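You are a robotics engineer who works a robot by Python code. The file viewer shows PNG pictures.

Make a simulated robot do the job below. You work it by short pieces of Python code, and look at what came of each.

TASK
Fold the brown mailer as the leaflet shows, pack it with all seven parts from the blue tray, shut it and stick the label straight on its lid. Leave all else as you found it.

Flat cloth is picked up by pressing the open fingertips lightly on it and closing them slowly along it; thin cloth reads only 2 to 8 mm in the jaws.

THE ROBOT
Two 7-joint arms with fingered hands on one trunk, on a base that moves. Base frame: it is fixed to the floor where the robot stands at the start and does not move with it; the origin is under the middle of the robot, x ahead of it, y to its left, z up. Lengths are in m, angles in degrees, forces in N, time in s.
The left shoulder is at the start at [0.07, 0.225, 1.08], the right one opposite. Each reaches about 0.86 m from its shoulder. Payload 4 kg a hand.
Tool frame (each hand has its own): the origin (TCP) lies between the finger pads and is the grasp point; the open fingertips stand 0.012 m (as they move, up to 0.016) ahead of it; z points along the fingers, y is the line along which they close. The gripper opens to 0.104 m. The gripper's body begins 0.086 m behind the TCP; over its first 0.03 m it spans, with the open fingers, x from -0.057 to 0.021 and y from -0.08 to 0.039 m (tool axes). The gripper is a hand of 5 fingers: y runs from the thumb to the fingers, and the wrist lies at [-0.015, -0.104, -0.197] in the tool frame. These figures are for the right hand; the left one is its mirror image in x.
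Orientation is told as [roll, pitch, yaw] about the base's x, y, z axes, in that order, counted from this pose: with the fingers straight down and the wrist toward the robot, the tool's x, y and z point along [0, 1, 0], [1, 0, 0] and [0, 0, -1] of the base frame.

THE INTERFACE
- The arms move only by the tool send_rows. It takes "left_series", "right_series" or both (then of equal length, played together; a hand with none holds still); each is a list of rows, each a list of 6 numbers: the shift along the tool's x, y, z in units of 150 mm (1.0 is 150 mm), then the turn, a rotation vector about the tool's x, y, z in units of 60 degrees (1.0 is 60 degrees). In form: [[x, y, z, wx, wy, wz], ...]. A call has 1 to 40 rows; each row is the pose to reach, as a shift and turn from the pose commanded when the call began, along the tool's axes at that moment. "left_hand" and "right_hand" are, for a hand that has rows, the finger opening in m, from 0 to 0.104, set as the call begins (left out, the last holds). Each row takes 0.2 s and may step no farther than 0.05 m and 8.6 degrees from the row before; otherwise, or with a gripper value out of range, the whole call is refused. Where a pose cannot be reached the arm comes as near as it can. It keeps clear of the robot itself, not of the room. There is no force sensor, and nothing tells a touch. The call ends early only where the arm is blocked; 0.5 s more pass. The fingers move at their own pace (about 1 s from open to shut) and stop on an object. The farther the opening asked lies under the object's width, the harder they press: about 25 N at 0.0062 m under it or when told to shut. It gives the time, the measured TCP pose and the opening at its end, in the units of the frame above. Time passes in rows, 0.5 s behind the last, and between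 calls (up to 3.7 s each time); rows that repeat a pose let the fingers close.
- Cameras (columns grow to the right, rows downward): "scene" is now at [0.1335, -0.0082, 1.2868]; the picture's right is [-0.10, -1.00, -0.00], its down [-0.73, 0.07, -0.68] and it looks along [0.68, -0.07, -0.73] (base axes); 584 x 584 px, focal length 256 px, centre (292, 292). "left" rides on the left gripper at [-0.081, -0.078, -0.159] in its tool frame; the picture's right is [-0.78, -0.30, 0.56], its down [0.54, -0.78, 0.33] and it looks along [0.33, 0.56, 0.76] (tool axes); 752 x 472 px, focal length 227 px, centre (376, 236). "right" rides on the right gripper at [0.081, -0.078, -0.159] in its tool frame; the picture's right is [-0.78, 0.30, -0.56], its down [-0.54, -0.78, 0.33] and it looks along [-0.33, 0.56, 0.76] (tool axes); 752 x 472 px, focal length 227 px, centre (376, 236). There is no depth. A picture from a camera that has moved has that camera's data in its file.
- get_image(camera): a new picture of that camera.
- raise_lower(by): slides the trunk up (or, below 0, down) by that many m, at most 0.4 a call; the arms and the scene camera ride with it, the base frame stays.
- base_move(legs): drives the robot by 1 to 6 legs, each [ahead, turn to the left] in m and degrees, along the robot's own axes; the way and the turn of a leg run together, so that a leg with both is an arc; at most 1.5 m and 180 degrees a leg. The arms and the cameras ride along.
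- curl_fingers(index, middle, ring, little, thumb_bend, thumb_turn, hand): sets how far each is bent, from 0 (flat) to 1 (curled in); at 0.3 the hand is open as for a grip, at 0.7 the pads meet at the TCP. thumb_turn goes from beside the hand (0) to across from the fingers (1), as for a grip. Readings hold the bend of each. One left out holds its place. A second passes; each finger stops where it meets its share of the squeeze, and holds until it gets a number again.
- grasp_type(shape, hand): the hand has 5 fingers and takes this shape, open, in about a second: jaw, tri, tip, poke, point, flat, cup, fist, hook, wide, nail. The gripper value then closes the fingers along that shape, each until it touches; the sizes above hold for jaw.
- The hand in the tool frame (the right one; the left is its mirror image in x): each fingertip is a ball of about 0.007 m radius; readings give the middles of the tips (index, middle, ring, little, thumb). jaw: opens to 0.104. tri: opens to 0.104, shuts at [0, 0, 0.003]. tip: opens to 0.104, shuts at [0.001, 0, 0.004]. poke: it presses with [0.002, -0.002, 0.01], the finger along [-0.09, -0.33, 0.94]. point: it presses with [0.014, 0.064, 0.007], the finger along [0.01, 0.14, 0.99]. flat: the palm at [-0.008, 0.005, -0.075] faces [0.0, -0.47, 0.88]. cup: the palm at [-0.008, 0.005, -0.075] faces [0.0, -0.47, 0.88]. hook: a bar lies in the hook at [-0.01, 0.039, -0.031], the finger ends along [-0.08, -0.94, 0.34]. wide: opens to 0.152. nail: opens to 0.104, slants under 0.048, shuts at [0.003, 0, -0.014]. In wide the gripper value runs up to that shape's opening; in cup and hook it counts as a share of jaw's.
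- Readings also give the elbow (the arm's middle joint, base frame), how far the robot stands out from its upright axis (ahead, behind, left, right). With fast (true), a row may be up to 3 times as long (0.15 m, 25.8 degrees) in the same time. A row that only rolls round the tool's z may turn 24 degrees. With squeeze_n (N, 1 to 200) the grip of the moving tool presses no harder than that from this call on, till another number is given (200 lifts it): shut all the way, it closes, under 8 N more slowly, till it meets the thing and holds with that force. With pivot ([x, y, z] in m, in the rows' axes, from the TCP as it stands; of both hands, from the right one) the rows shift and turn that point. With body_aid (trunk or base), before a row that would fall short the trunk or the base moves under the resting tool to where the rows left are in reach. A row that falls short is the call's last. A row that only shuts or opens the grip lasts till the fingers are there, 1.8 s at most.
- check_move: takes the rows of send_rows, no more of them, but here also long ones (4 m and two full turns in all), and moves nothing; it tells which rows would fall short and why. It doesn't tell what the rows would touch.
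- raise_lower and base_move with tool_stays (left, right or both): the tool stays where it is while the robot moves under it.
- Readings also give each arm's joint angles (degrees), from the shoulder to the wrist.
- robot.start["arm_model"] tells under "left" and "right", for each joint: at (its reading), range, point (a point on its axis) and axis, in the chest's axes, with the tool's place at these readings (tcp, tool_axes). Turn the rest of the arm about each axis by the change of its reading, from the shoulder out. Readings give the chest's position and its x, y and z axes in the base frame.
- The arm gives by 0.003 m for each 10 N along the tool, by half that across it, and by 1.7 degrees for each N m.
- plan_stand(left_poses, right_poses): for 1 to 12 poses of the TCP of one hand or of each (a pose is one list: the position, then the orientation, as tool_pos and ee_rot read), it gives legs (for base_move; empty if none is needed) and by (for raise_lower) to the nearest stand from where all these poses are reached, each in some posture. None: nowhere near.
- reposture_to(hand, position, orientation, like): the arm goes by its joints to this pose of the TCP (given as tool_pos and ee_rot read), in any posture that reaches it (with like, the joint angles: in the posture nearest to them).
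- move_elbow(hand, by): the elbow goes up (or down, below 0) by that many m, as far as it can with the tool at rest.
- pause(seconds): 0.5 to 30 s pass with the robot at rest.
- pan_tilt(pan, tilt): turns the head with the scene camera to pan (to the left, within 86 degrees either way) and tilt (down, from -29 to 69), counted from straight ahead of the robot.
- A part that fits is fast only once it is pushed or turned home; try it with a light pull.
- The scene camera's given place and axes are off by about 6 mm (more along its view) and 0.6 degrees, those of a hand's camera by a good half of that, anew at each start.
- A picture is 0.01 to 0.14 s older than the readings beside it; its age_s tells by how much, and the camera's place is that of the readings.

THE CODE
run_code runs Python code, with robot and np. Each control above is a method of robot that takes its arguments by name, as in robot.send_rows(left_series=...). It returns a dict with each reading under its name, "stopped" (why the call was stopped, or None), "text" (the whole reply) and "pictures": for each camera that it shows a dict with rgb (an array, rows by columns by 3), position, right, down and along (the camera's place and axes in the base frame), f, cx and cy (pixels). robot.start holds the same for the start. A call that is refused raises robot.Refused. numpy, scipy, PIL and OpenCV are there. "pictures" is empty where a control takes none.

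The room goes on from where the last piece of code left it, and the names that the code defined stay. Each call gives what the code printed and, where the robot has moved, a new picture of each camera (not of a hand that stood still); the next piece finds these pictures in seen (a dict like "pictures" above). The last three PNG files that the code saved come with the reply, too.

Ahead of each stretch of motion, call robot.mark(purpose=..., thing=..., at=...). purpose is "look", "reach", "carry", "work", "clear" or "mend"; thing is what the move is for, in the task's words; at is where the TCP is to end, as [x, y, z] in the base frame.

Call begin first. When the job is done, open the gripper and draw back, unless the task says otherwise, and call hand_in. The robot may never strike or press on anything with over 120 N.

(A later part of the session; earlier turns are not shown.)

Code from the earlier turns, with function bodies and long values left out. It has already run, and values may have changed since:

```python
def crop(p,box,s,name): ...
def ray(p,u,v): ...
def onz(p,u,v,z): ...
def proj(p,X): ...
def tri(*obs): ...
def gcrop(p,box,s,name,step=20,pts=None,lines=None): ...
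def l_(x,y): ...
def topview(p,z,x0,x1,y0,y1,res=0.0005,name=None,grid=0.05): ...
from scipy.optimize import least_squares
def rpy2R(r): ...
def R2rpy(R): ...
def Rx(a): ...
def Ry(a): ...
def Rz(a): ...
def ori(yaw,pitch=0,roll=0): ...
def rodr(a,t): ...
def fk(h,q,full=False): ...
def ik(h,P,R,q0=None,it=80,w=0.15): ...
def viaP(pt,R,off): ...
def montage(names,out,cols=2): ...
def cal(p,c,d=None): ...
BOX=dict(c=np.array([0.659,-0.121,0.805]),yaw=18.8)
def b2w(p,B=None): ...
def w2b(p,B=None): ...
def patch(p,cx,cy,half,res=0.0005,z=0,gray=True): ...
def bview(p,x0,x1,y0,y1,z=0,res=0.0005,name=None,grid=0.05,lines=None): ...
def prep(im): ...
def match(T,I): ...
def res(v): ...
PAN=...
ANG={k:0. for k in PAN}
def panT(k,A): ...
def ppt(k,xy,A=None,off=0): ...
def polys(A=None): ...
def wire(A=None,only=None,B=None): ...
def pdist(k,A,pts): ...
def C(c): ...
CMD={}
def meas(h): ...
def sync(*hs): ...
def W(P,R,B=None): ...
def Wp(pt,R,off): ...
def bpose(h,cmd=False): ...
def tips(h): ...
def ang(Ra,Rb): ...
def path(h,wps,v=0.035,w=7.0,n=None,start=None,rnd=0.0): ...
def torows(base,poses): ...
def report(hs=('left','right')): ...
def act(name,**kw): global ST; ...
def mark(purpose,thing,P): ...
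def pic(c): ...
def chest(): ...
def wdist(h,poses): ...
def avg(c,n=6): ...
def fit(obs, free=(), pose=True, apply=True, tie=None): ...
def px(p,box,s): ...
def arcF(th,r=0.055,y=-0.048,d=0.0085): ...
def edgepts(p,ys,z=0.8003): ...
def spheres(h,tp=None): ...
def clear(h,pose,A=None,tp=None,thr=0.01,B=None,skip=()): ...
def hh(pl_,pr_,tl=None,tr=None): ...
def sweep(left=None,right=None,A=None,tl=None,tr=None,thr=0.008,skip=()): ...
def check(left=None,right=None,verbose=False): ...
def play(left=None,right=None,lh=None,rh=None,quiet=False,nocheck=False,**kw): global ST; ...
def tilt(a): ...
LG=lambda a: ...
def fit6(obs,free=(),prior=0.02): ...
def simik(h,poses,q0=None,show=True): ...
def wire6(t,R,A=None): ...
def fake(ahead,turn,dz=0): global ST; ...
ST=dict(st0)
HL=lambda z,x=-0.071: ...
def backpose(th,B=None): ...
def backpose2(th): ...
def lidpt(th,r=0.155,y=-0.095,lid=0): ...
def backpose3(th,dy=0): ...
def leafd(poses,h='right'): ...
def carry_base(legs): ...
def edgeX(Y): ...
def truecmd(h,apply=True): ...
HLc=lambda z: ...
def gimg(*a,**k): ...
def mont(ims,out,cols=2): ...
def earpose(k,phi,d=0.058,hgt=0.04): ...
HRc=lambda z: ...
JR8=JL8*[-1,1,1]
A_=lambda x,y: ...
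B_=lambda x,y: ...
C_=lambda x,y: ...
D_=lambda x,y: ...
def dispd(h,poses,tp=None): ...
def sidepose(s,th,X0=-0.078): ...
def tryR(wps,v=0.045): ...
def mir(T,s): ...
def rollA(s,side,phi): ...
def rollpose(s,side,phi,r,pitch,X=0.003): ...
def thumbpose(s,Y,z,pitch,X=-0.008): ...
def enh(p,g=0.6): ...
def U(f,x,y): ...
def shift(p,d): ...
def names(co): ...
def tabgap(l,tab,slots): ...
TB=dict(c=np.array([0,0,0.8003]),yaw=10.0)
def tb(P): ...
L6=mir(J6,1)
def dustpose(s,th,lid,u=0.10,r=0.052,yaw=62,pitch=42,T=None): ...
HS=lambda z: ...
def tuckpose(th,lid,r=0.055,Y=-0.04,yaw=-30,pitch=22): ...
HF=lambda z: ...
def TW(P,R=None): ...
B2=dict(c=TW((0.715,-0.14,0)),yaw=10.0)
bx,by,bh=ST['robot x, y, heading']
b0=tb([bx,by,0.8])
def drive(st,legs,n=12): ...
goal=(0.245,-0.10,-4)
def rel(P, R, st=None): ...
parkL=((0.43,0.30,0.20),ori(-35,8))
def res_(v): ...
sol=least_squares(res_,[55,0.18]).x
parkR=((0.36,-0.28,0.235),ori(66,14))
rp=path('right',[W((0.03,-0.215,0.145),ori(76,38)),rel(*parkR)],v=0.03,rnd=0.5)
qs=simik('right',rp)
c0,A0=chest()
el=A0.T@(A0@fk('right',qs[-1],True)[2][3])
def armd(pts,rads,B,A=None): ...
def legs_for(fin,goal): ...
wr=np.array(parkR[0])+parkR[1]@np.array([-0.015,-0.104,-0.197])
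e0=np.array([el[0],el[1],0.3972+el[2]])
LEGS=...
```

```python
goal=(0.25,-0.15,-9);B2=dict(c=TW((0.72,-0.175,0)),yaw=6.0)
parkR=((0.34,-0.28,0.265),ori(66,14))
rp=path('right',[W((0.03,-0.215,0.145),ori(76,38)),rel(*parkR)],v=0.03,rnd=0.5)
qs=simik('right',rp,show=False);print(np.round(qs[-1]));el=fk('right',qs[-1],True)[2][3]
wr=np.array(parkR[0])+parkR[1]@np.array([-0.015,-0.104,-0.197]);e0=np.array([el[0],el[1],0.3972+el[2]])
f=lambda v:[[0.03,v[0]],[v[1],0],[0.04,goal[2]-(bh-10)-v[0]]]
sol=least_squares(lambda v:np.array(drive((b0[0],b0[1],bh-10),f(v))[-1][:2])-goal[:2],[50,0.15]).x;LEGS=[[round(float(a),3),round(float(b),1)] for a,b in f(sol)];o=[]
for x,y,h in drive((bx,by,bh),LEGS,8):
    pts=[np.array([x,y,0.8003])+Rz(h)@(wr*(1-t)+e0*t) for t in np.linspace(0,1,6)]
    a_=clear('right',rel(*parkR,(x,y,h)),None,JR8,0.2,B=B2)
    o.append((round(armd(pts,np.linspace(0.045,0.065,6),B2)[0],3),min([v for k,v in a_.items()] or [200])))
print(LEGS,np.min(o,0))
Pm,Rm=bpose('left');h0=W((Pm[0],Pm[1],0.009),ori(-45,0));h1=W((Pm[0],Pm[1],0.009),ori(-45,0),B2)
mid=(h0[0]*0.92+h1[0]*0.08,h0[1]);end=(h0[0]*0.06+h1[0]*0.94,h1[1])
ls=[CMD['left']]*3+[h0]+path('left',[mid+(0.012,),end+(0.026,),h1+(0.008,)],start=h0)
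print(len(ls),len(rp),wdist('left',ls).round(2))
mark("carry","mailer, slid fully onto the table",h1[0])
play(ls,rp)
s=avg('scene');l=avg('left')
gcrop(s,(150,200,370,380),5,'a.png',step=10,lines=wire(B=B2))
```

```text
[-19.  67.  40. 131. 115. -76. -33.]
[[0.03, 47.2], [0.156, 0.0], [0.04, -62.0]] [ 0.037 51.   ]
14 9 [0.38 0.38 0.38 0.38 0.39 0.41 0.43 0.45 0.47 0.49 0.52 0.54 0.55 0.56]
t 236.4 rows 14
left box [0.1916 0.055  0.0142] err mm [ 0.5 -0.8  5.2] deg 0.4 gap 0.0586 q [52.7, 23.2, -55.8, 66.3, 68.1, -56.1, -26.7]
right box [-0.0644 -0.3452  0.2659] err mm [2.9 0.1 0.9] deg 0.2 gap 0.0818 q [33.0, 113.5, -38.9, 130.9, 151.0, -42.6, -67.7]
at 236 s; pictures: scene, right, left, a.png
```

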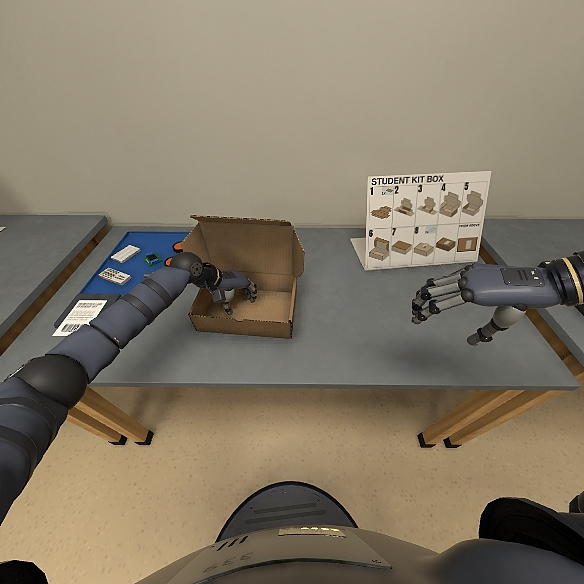

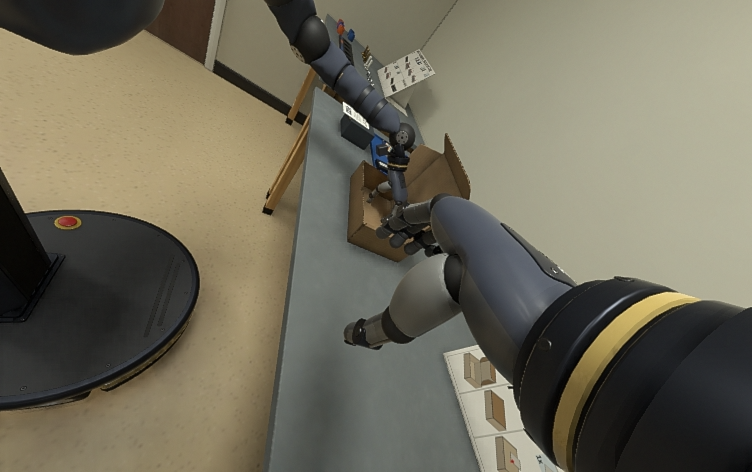

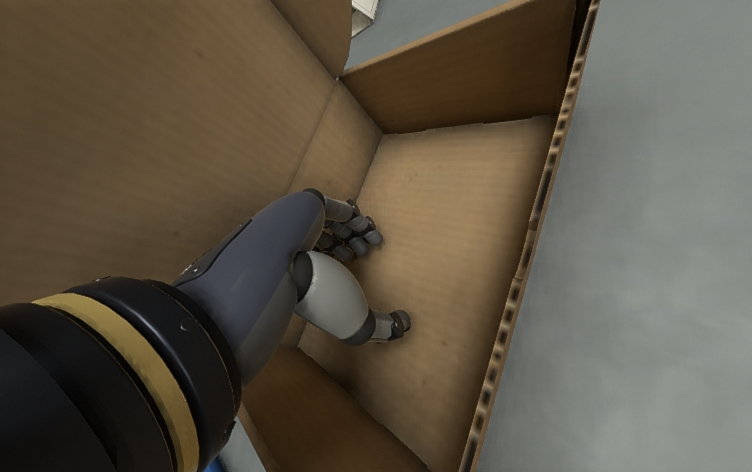

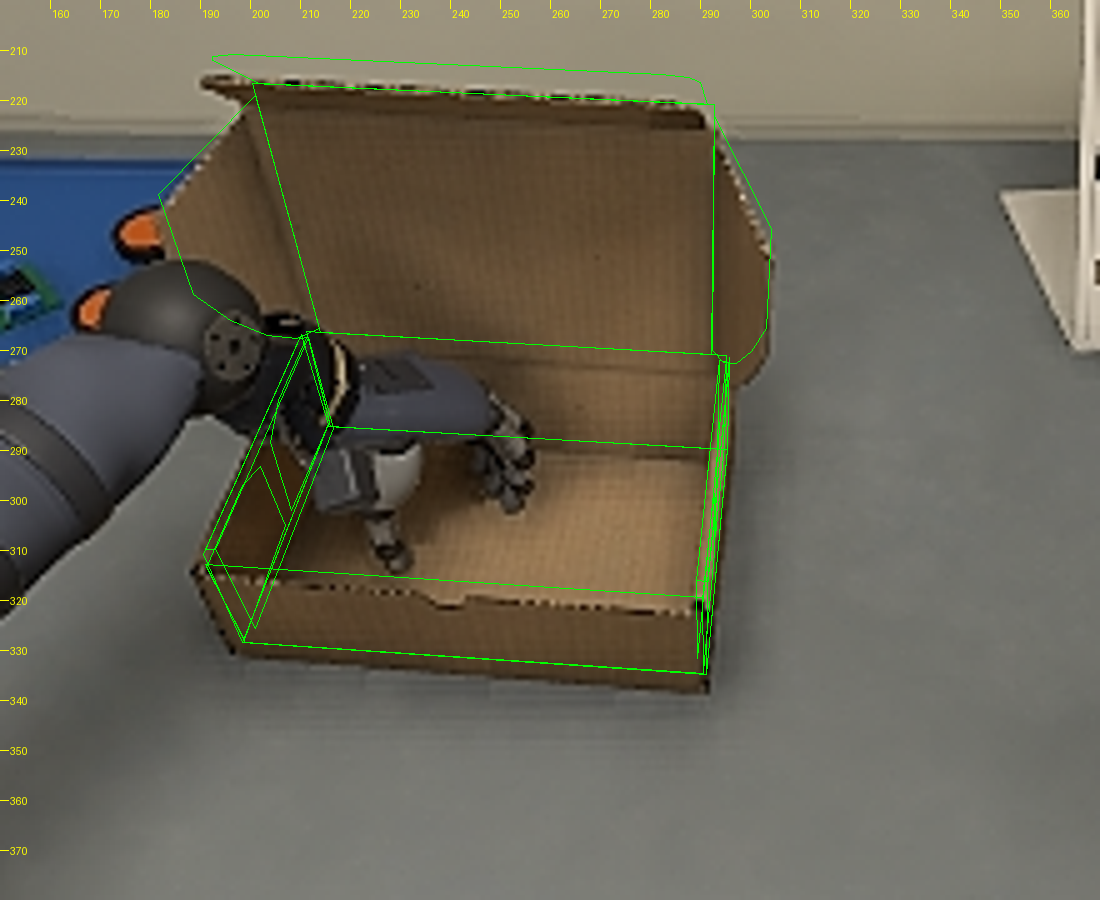

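```python
fs=px(s,(150,200),5);BOX.update(B2);BOX['c']=BOX['c'].copy()
obs=[fs(233,655,'floor',(-0.0875,0.133)),fs(709,693,'floor',(-0.0875,-0.133)),fs(195,572,'front',(-0.163,0.13)),fs(712,614,'front',(-0.163,-0.13)),fs(773,258,'dustR',(0.303,-0.191)),fs(166,208,'dustL',(0.303,0.191)),fs(713,124,'lid',(0.334,-0.121)),fs(460,95,'tuck',(0.406,0.0)),fs(716,372,'back',(0.165,-0.121))]
fit(obs,free=('front','lid','tuck','dustL','dustR'))
print(tb(BOX['c']))
c0,A0=chest();e0=A0.T@(np.array(ST['right_elbow'])-np.array([c0[0],c0[1],0.8003]));print('elbow',e0);o=[]
for x,y,h in drive((bx,by,bh),LEGS,8):
    pts=[np.array([x,y,0.8003])+Rz(h)@(wr*(1-t)+e0*t) for t in np.linspace(0,1,6)]
    a_=clear('right',rel(*parkR,(x,y,h)),None,JR8,0.2)
    o.append((round(armd(pts,np.linspace(0.045,0.065,6),BOX)[0],3),min([v for k,v in a_.items()] or [200])))
print(np.min(o,0))
parkL=((0.46,0.30,0.17),ori(-22,6))
Pm,Rm=bpose('left')
lp=path('left',[W((Pm[0]-0.005,Pm[1],0.105),ori(-45,0)),W((-0.09,0.08,0.16),ori(-40,3)),rel(*parkL)],v=0.042,rnd=0.8)
sweep(lp,None,tl=L6,skip=('floor',),thr=0.012);print(wdist('left',lp).round(2),dispd('left',lp,L6))
_=simik('left',lp[::2])
```

```text
c [ 0.7294 -0.0511  0.8003] yaw 4.7 {'front': 88.4, 'lid': 3.2, 'tuck': 53.8, 'dustL': 61.9, 'dustR': 63.8} res [ 0.8 -0.1 -0.3  0.7  1.6  0.1 -2.   0.2 -0.2 -1.  -0.3  0.7  1.8 -0.2 -2.8 -0.   0.5 -0.4]
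[ 0.7095 -0.177   0.    ]
elbow [ 0.0235 -0.5321  0.5056]
[ 0.094 33.   ]
[0.55 0.54 0.51 0.48 0.45 0.42 0.39 0.36 0.34 0.32] 0.147
[ 55.  25. -56.  70.  69. -60. -25.] err 0 margin 48 elbow [-0.35  0.22  0.23]
[ 58.  30. -54.  81.  71. -66. -18.] err 0 margin 49 elbow [-0.36  0.25  0.26]
[ 54.  43. -50.  99.  72. -67.  -9.] err 0 margin 45 elbow [-0.41  0.3   0.26]
[ 48.  57. -46. 113.  70. -63.   4.] err 0 margin 31 elbow [-0.48  0.35  0.28]
[ 39.  74. -41. 124.  66. -55.  18.] err 0 margin 20 elbow [-0.56  0.37  0.33]
at 236 s; pictures: none, as the robot has not moved
```

```python
parkL=((0.47,0.39,0.17),ori(-22,6))
lp=path('left',[W((Pm[0]-0.005,Pm[1],0.105),ori(-45,0)),W((-0.07,0.09,0.155),ori(-40,3)),rel(*parkL)],v=0.042,rnd=0.8)
sweep(lp,None,tl=L6,skip=('floor',),thr=0.012);print(wdist('left',lp).round(2),dispd('left',lp,L6))
mark("clear","mailer",lp[-1][0])
play(left=lp,lh=None)
s_old=avg('scene',16);l_old=avg('left',8)
fin=drive((bx,by,bh),LEGS)[-1]
mark("reach","parts on the blue tray",rel(*parkL,fin)[0])
r=act('base_move',legs=LEGS);sync();print(r['robot x, y, heading'],np.round(fin,3),r['time_s'])
s=avg('scene',16);l=avg('left',16)
gcrop(l,(0,0,752,472),1.6,'a.png',step=50)
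```

```text
[0.55 0.53 0.51 0.48 0.45 0.43 0.41 0.4  0.38 0.38 0.37] 0.095
t 239.9 rows 11
left box [-0.2152  0.2928  0.1711] err mm [-1.5  2.5  1.1] deg 0.1 gap 0.0588 q [26.6, 95.4, -37.9, 116.2, 87.9, -34.9, 2.2]
[0.274, -0.1064, 0.6] [ 0.272 -0.105  1.   ] 246.2
at 246 s; pictures: scene, right, left, a.png
```

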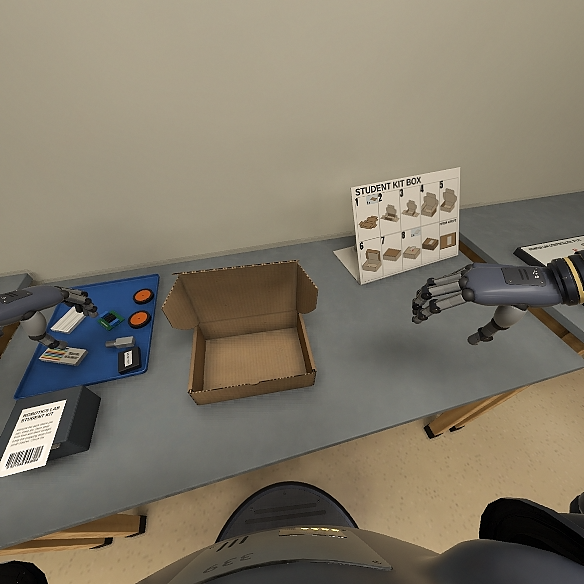

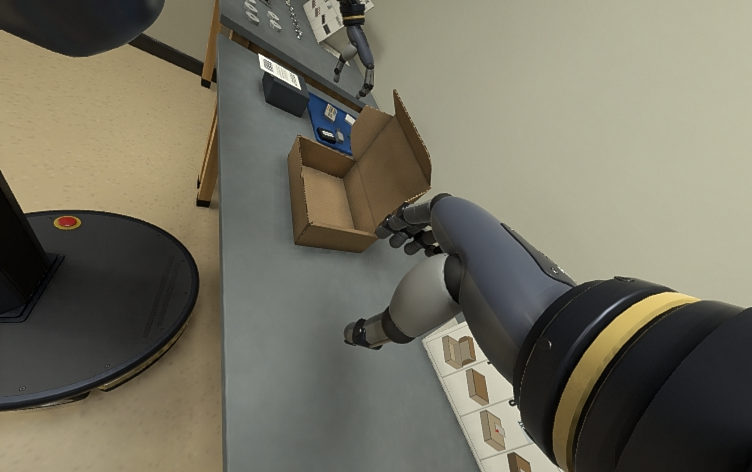

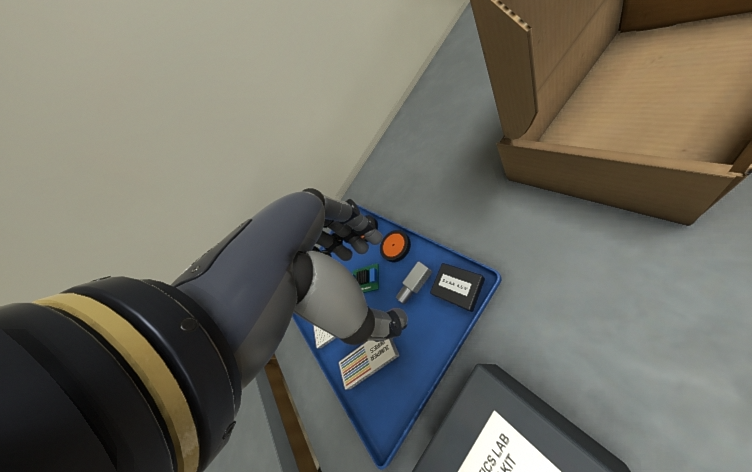

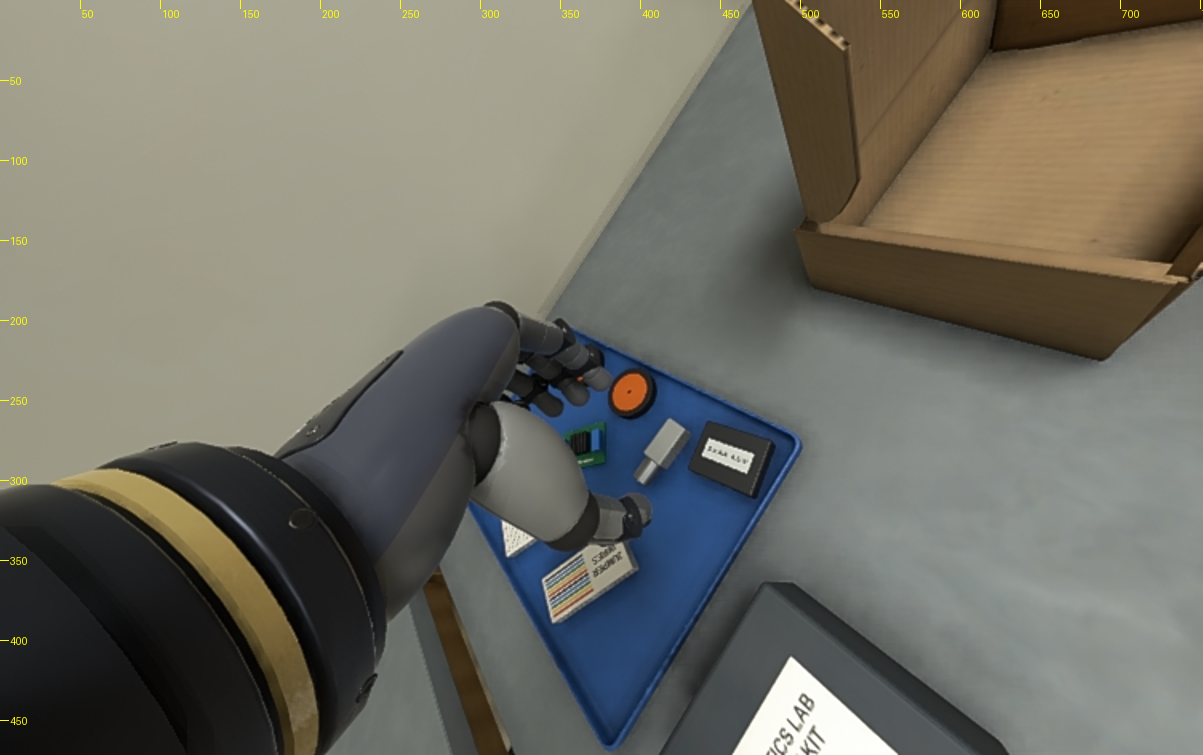

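```python
gcrop(s,(25,270,165,400),9,'a.png',step=10)
gcrop(l,(305,215,505,400),6.3,'b.png',step=10)
gcrop(s_old,(75,222,205,305),9,'c.png',step=10)
print(ST['chest position'],ST['left_elbow'],ST['left_joint angles'],ST['right_joint angles'])
```

```text
[0.2729, -0.1051, 1.1965] [0.3426, 0.4502, 1.2223] [26.6, 95.5, -37.9, 116.2, 87.9, -35.0, 2.3] [33.2, 113.5, -38.8, 130.8, 151.0, -42.8, -67.5]
at 246 s; pictures: a.png, b.png, c.png
```

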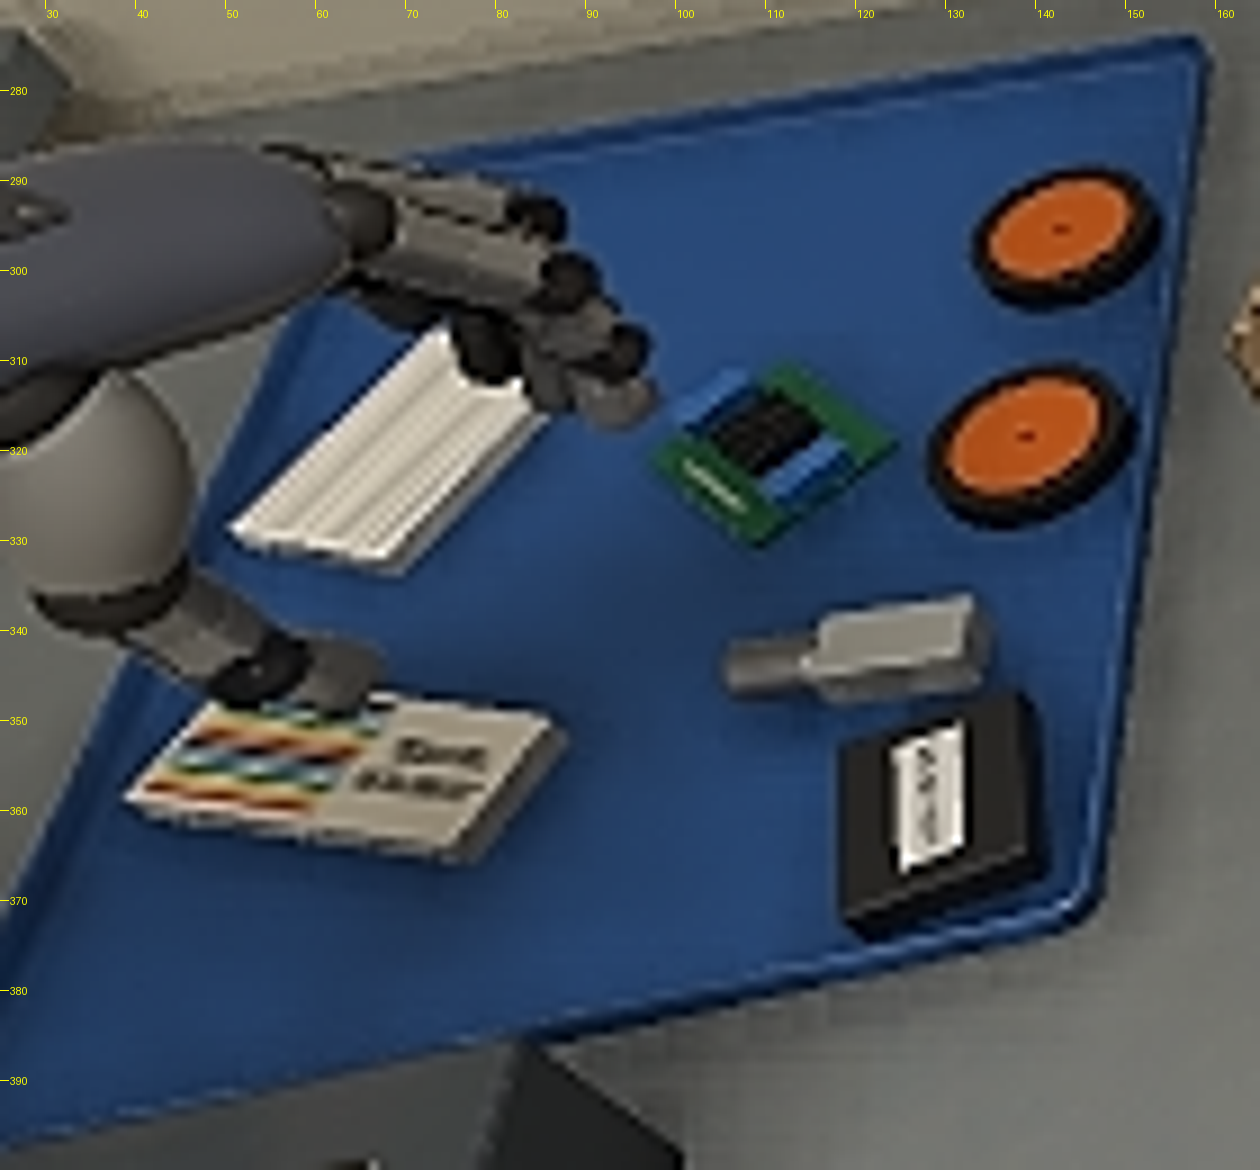

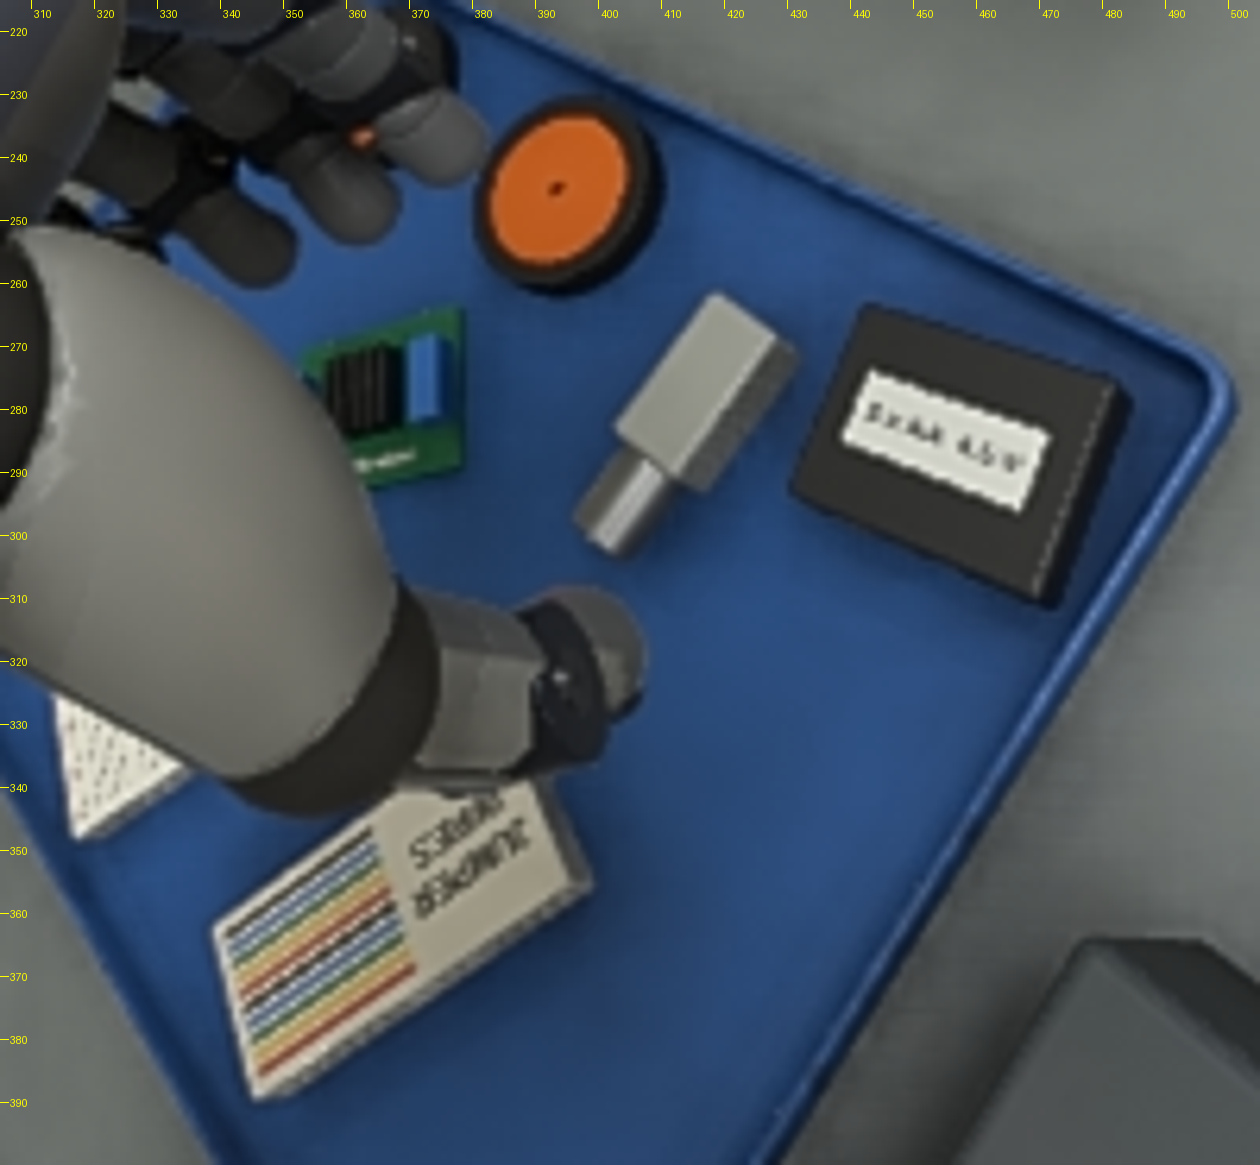

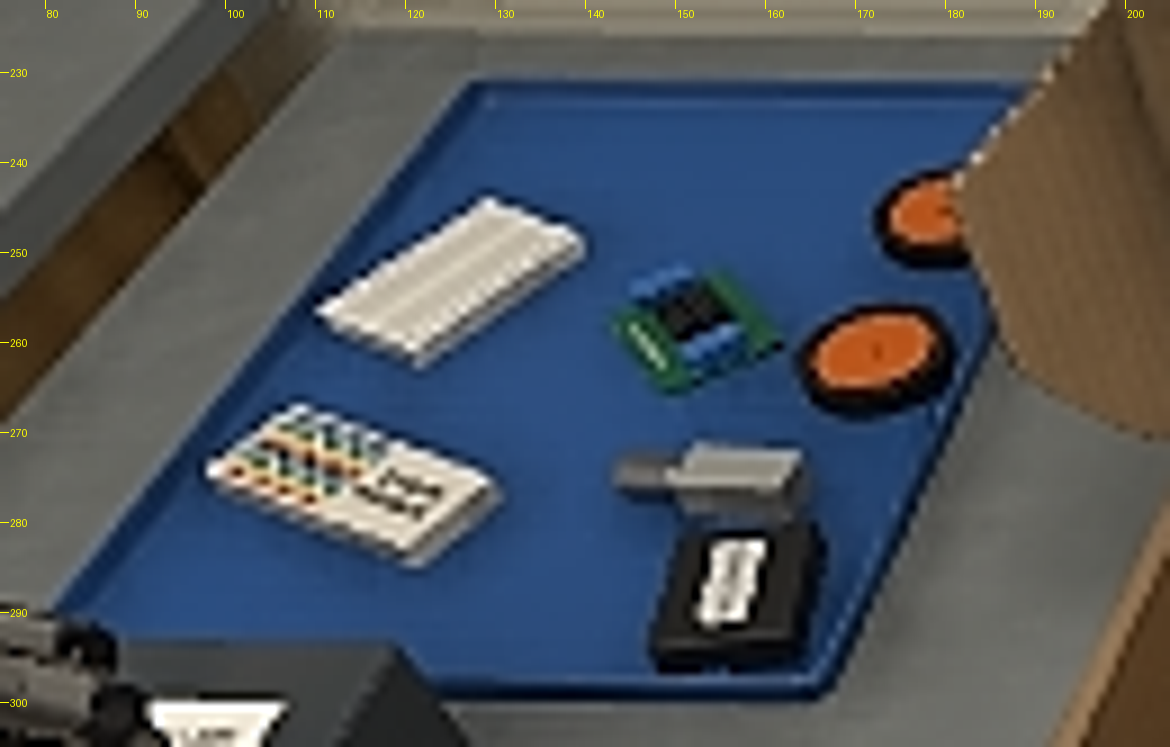

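```python
fa=px(s,(25,270),9);fb=px(l,(305,215),6.3);fc=px(s_old,(75,222),9)
PT3={
'batt':[[(fa,838,742),(fb,791,485),(fc,680,520)],[(fa,1018,690),(fb,862,303),(fc,815,520)],[(fa,1033,852),(fb,1112,380),(fc,797,643)],[(fa,845,912),(fb,1036,597),(fc,648,645)]],
'motor':[[(fa,820,617),(fb,616,427),(fc,697,443)],[(fa,972,595),(fb,715,292),(fc,803,452)],[(fa,962,652),(fb,776,336),(fc,790,490)],[(fa,808,675),(fb,676,476),(fc,675,480)],[(fa,724,672),(fb,595,538),(fc,614,474)]],
'jumper':[[(fa,123,797),(fb,252,1098),(fc,205,467)],[(fb,213,930),(fc,298,403)],[(fa,552,718),(fc,492,478)],[(fa,448,848),(fb,572,884),(fc,408,550)]],
'bread':[[(fa,228,527),(fb,72,838),(fc,315,311)],[(fa,445,330),(fc,490,197)],[(fa,385,560),(fc,415,352)]],
'driver':[[(fa,650,462),(fc,610,322)],[(fa,787,360),(fb,300,348),(fc,722,268)],[(fa,898,442),(fb,463,308),(fc,782,342)],[(fa,757,545),(fb,465,470),(fc,675,395)],[(fa,760,430),(fb,358,388),(fc,692,308)]],
'wheelA':[[(fa,1026,436),(fb,557,188),(fc,877,351)]],
'wheelB':[[(fa,1062,229),(fc,947,210)]],
'tray':[[(fa,1092,905),(fb,1225,375),(fc,825,688)]]}
Q3={}
for k,L_ in PT3.items():
    Q3[k]=[]
    for o in L_:
        X,e=tri(*[U(*x) for x in o]);Q3[k].append(X);print(k,np.round(X,4),'h %.4f'%(X[2]-0.8003),e)
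```

```text
batt [0.7689 0.2889 0.8272] h 0.0269 [0.0018, 0.0004, 0.0018]
batt [0.787  0.2492 0.8193] h 0.0190 [0.0017, 0.0016, 0.0001]
batt [0.7362 0.23   0.8143] h 0.0140 [0.0015, 0.002, 0.0015]
batt [0.7187 0.272  0.821 ] h 0.0207 [0.0005, 0.0004, 0.0003]
motor [0.8126 0.3099 0.8239] h 0.0236 [0.0016, 0.0011, 0.001]
motor [0.817  0.2697 0.8229] h 0.0226 [0.0008, 0.001, 0.0007]
motor [0.8    0.2679 0.8189] h 0.0186 [0.0014, 0.0003, 0.0012]
motor [0.7934 0.3074 0.8228] h 0.0225 [0.001, 0.0004, 0.0007]
motor [0.7972 0.3329 0.8209] h 0.0206 [0.0008, 0.0028, 0.0023]
jumper [0.7723 0.4841 0.818 ] h 0.0177 [0.0015, 0.0017, 0.0002]
jumper [0.8117 0.4758 0.8168] h 0.0165 [0.0003, 0.0003]
jumper [0.7885 0.3801 0.8157] h 0.0154 [0.0, 0.0]
jumper [0.7508 0.3891 0.8146] h 0.0143 [0.0019, 0.0018, 0.0008]
bread [0.8642 0.5066 0.8164] h 0.0161 [0.0005, 0.0018, 0.0016]
bread [0.9285 0.4675 0.8289] h 0.0286 [0.0002, 0.0002]
bread [0.8534 0.4603 0.8095] h 0.0092 [0.0004, 0.0004]
driver [0.8876 0.3989 0.8066] h 0.0063 [0.0002, 0.0002]
driver [0.9214 0.3667 0.8135] h 0.0132 [0.0005, 0.0012, 0.0007]
driver [0.8863 0.3216 0.81  ] h 0.0097 [0.0002, 0.0003, 0.0005]
driver [0.8538 0.3526 0.8046] h 0.0043 [0.0016, 0.0003, 0.0015]
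driver [0.8866 0.357  0.8213] h 0.0210 [0.0012, 0.0009, 0.0008]
wheelA [0.8821 0.2777 0.8158] h 0.0155 [0.001, 0.0012, 0.0006]
wheelB [0.9744 0.2962 0.8125] h 0.0122 [0.0004, 0.0004]
tray [0.7236 0.2148 0.8067] h 0.0064 [0.0009, 0.0016, 0.0007]
at 246 s; pictures: none, as the robot has not moved
```

```python
Z0=0.8033
def blockpts(v,sg): 
    x,y,a,L_,W_,H_=v;return np.array([x,y,0])+Rz(a*100)@np.array([sg[0]*L_/2,sg[1]*W_/2,0])+[0,0,Z0+H_*sg[2]]
def fitblock(v0,obs):
    r_=least_squares(lambda v:np.concatenate([proj(o[0](0,0,0,0)[0],blockpts(v,sg))-np.array(U(*o)[1:]) for sg,os_ in obs for o in os_]),v0,loss='soft_l1',f_scale=0.7)
    v=r_.x;print(np.round([v[0],v[1],v[2]*100,v[3],v[4],v[5]],4),'rms %.2f'%np.sqrt(np.mean(r_.fun**2)));return v
PB={}
b_=PT3['batt'];PB['batt']=fitblock([0.752,0.26,0.2,0.057,0.045,0.017],[((1,1,1),b_[0]),((1,-1,1),b_[1]),((-1,-1,1),b_[2]),((-1,1,1),b_[3]),((-1,-1,0),[(fa,1050,878),(fb,1132,402)]),((-1,1,0),[(fa,866,942),(fb,1058,610),(fc,660,670)])])
b_=PT3['motor'];PB['motor']=fitblock([0.805,0.29,0.05,0.02,0.04,0.02],[((1,1,1),b_[0]),((1,-1,1),b_[1]),((-1,-1,1),b_[2]),((-1,1,1),b_[3]),((-1,-1,0),[(fa,985,685),(fb,800,353)]),((-1,1,0),[(fa,832,703),(fb,707,492)])])
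b_=PT3['jumper'];PB['jumper']=fitblock([0.78,0.43,-0.13,0.04,0.1,0.012],[((-1,1,1),b_[0]),((1,1,1),b_[1]),((1,-1,1),b_[2]),((-1,-1,1),b_[3]),((-1,-1,0),[(fa,470,866),(fb,595,887),(fc,418,570)]),((1,-1,0),[(fa,570,740),(fc,505,497)])])
b_=PT3['bread'];PB['bread']=fitblock([0.895,0.47,-0.16,0.082,0.055,0.009],[((-1,1,1),b_[0]),((1,1,1),[(fc,490,197)]),((1,-1,1),[(fc,582,235)]),((-1,-1,1),b_[2]),((-1,-1,0),[(fa,400,577),(fc,422,369)]),((1,-1,0),[(fc,588,252)])])
b_=PT3['driver'];PB['driver']=fitblock([0.887,0.36,-0.36,0.045,0.06,0.004],[((-1,1,1),b_[0]),((1,1,1),[]),((1,-1,1),[]),((-1,-1,1),[])][:0]+[((1,1,1),b_[0]),((1,-1,1),b_[1]),((-1,-1,1),b_[2]),((-1,1,1),b_[3])])
def blockwire(v):
    t=[blockpts(v,(a,b,1)) for a,b in ((1,1),(1,-1),(-1,-1),(-1,1),(1,1))];return [t,[[p[0],p[1],Z0] for p in t]]
def circ(c,r_,z): return [[c[0]+r_*np.cos(t),c[1]+r_*np.sin(t),z] for t in np.linspace(0,2*np.pi,30)]
WA=Q3['wheelA'][0];WB=onz(*U(fa,1062,229),WA[2]);print(WA,WB,onz(*U(fc,947,210),WA[2]))
LN=sum([blockwire(v) for v in PB.values()],[])+[circ(c_,0.03,z) for c_ in (WA,WB) for z in (WA[2],Z0)]
gcrop(s,(25,270,165,400),9,'a.png',step=10,lines=LN)
gcrop(l,(305,215,505,400),6.3,'b.png',step=10,lines=LN)
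```

```text
[ 0.7537  0.2607 20.4431  0.0558  0.0458  0.0166] rms 0.67
[0.8069 0.2893 6.1068 0.0197 0.0408 0.0178] rms 0.51
[  0.7821   0.4338 -13.7188   0.039    0.0996   0.0113] rms 0.57
[  0.8987   0.4729 -16.6434   0.0817   0.0543   0.0091] rms 0.38
[ 0.8873  0.36   52.1756  0.0602  0.0471  0.0058] rms 0.40
[0.8821 0.2777 0.8158] [0.9708 0.2941 0.8158] [0.9708 0.2929 0.8158]
at 246 s; pictures: a.png, b.png
```

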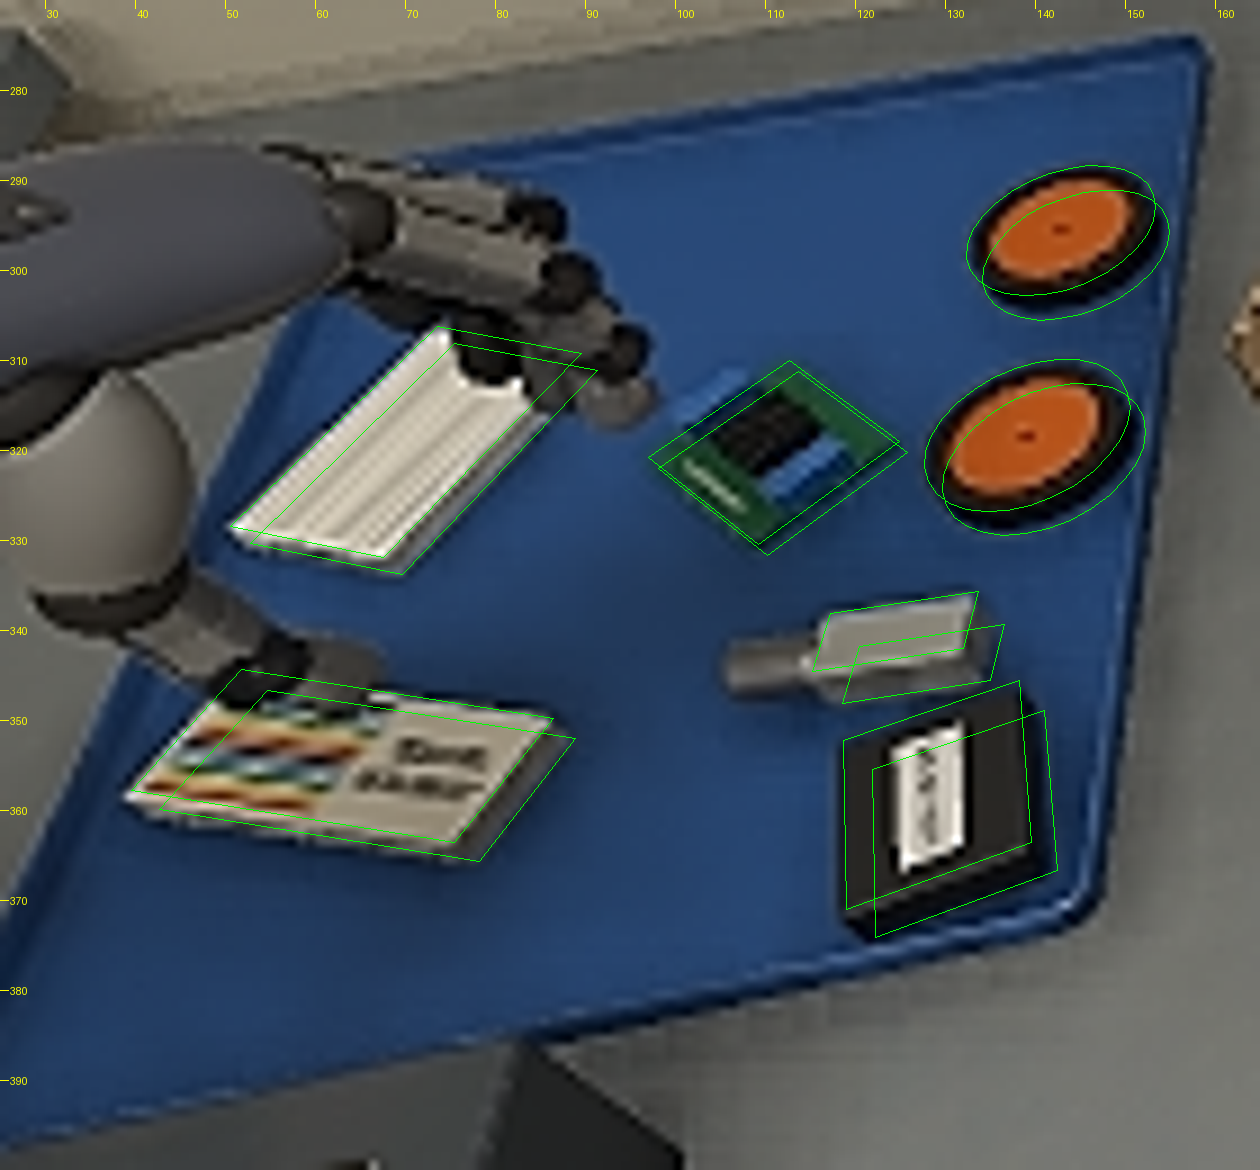

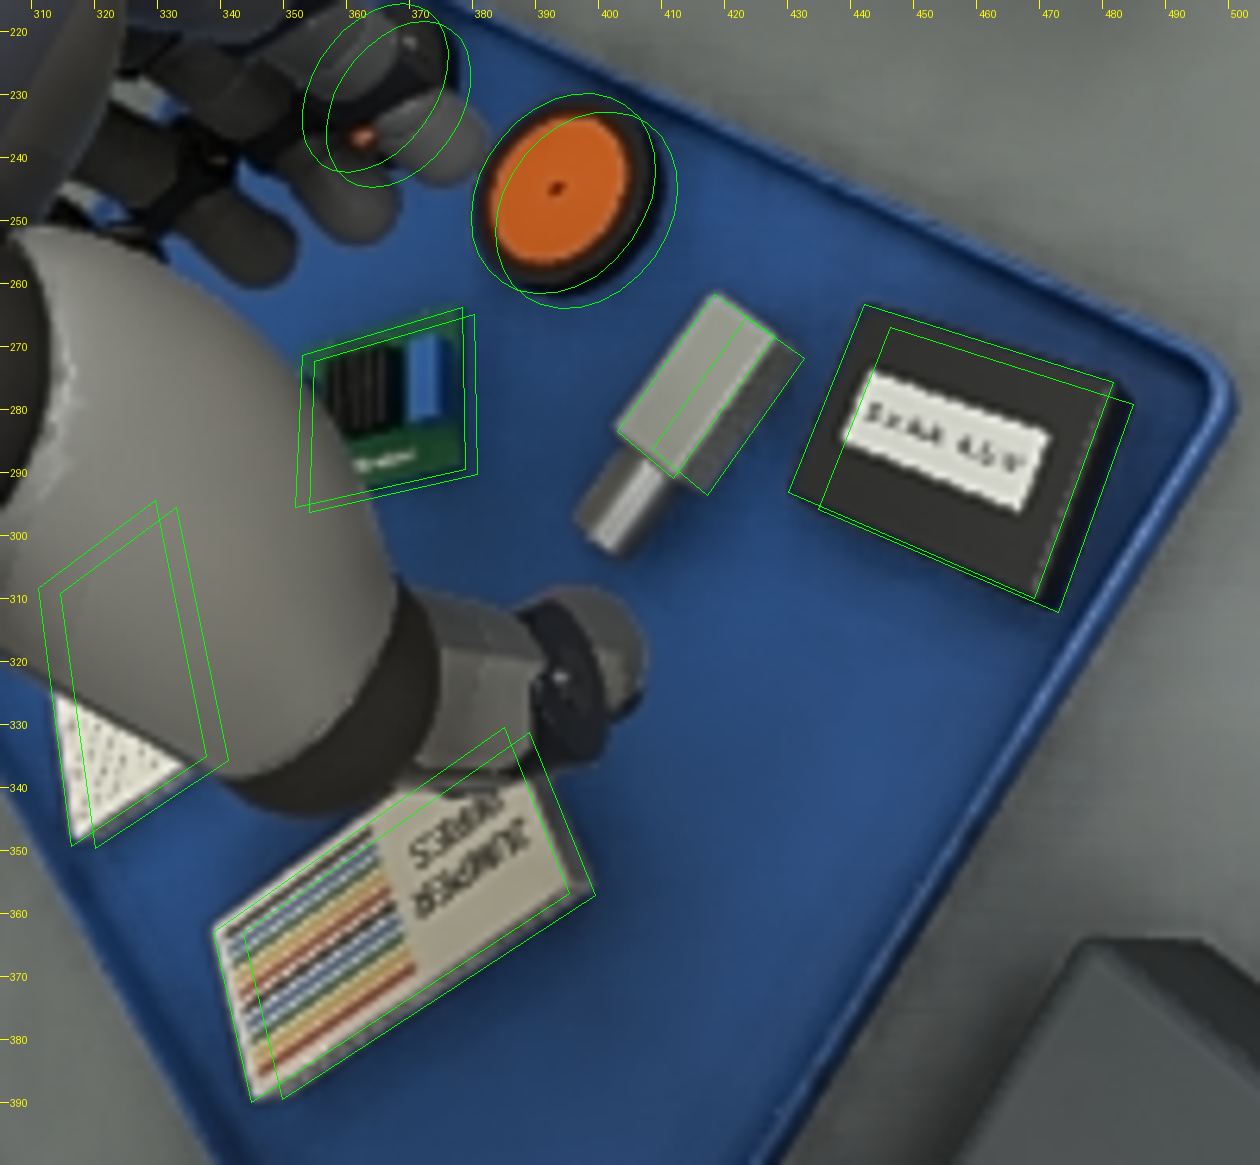

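```python
mark("reach","battery holder on the blue tray",(0.7537,0.2607,0.82))
act('grasp_type',shape='tri',hand='left');print(ST['left_fingertips'],ST['left_bend'],ST['left_finger_gap'])
l2=avg('left',12);s=avg('scene',12)
gcrop(enh(l2,0.7),(420,235,510,330),12,'a.png',step=10)
gcrop(s,(150,245,335,415),6,'b.png',step=10,lines=wire(only=('front','lid','dustL','dustR','tuck','floor')))
gcrop(l2,(200,150,520,472),3.2,'c.png',step=20)
```

```text
[[-0.0081, 0.0577, 0.003], [0.0087, 0.0587, 0.0043], [0.0244, -0.0084, -0.0502], [0.038, -0.009, -0.058], [0.0003, -0.0595, 0.0022]] [0.31, 0.3, 0.92, 0.93, 0.33, 0.98] 0.1034
at 247 s; pictures: scene, left, a.png, b.png, c.png
```

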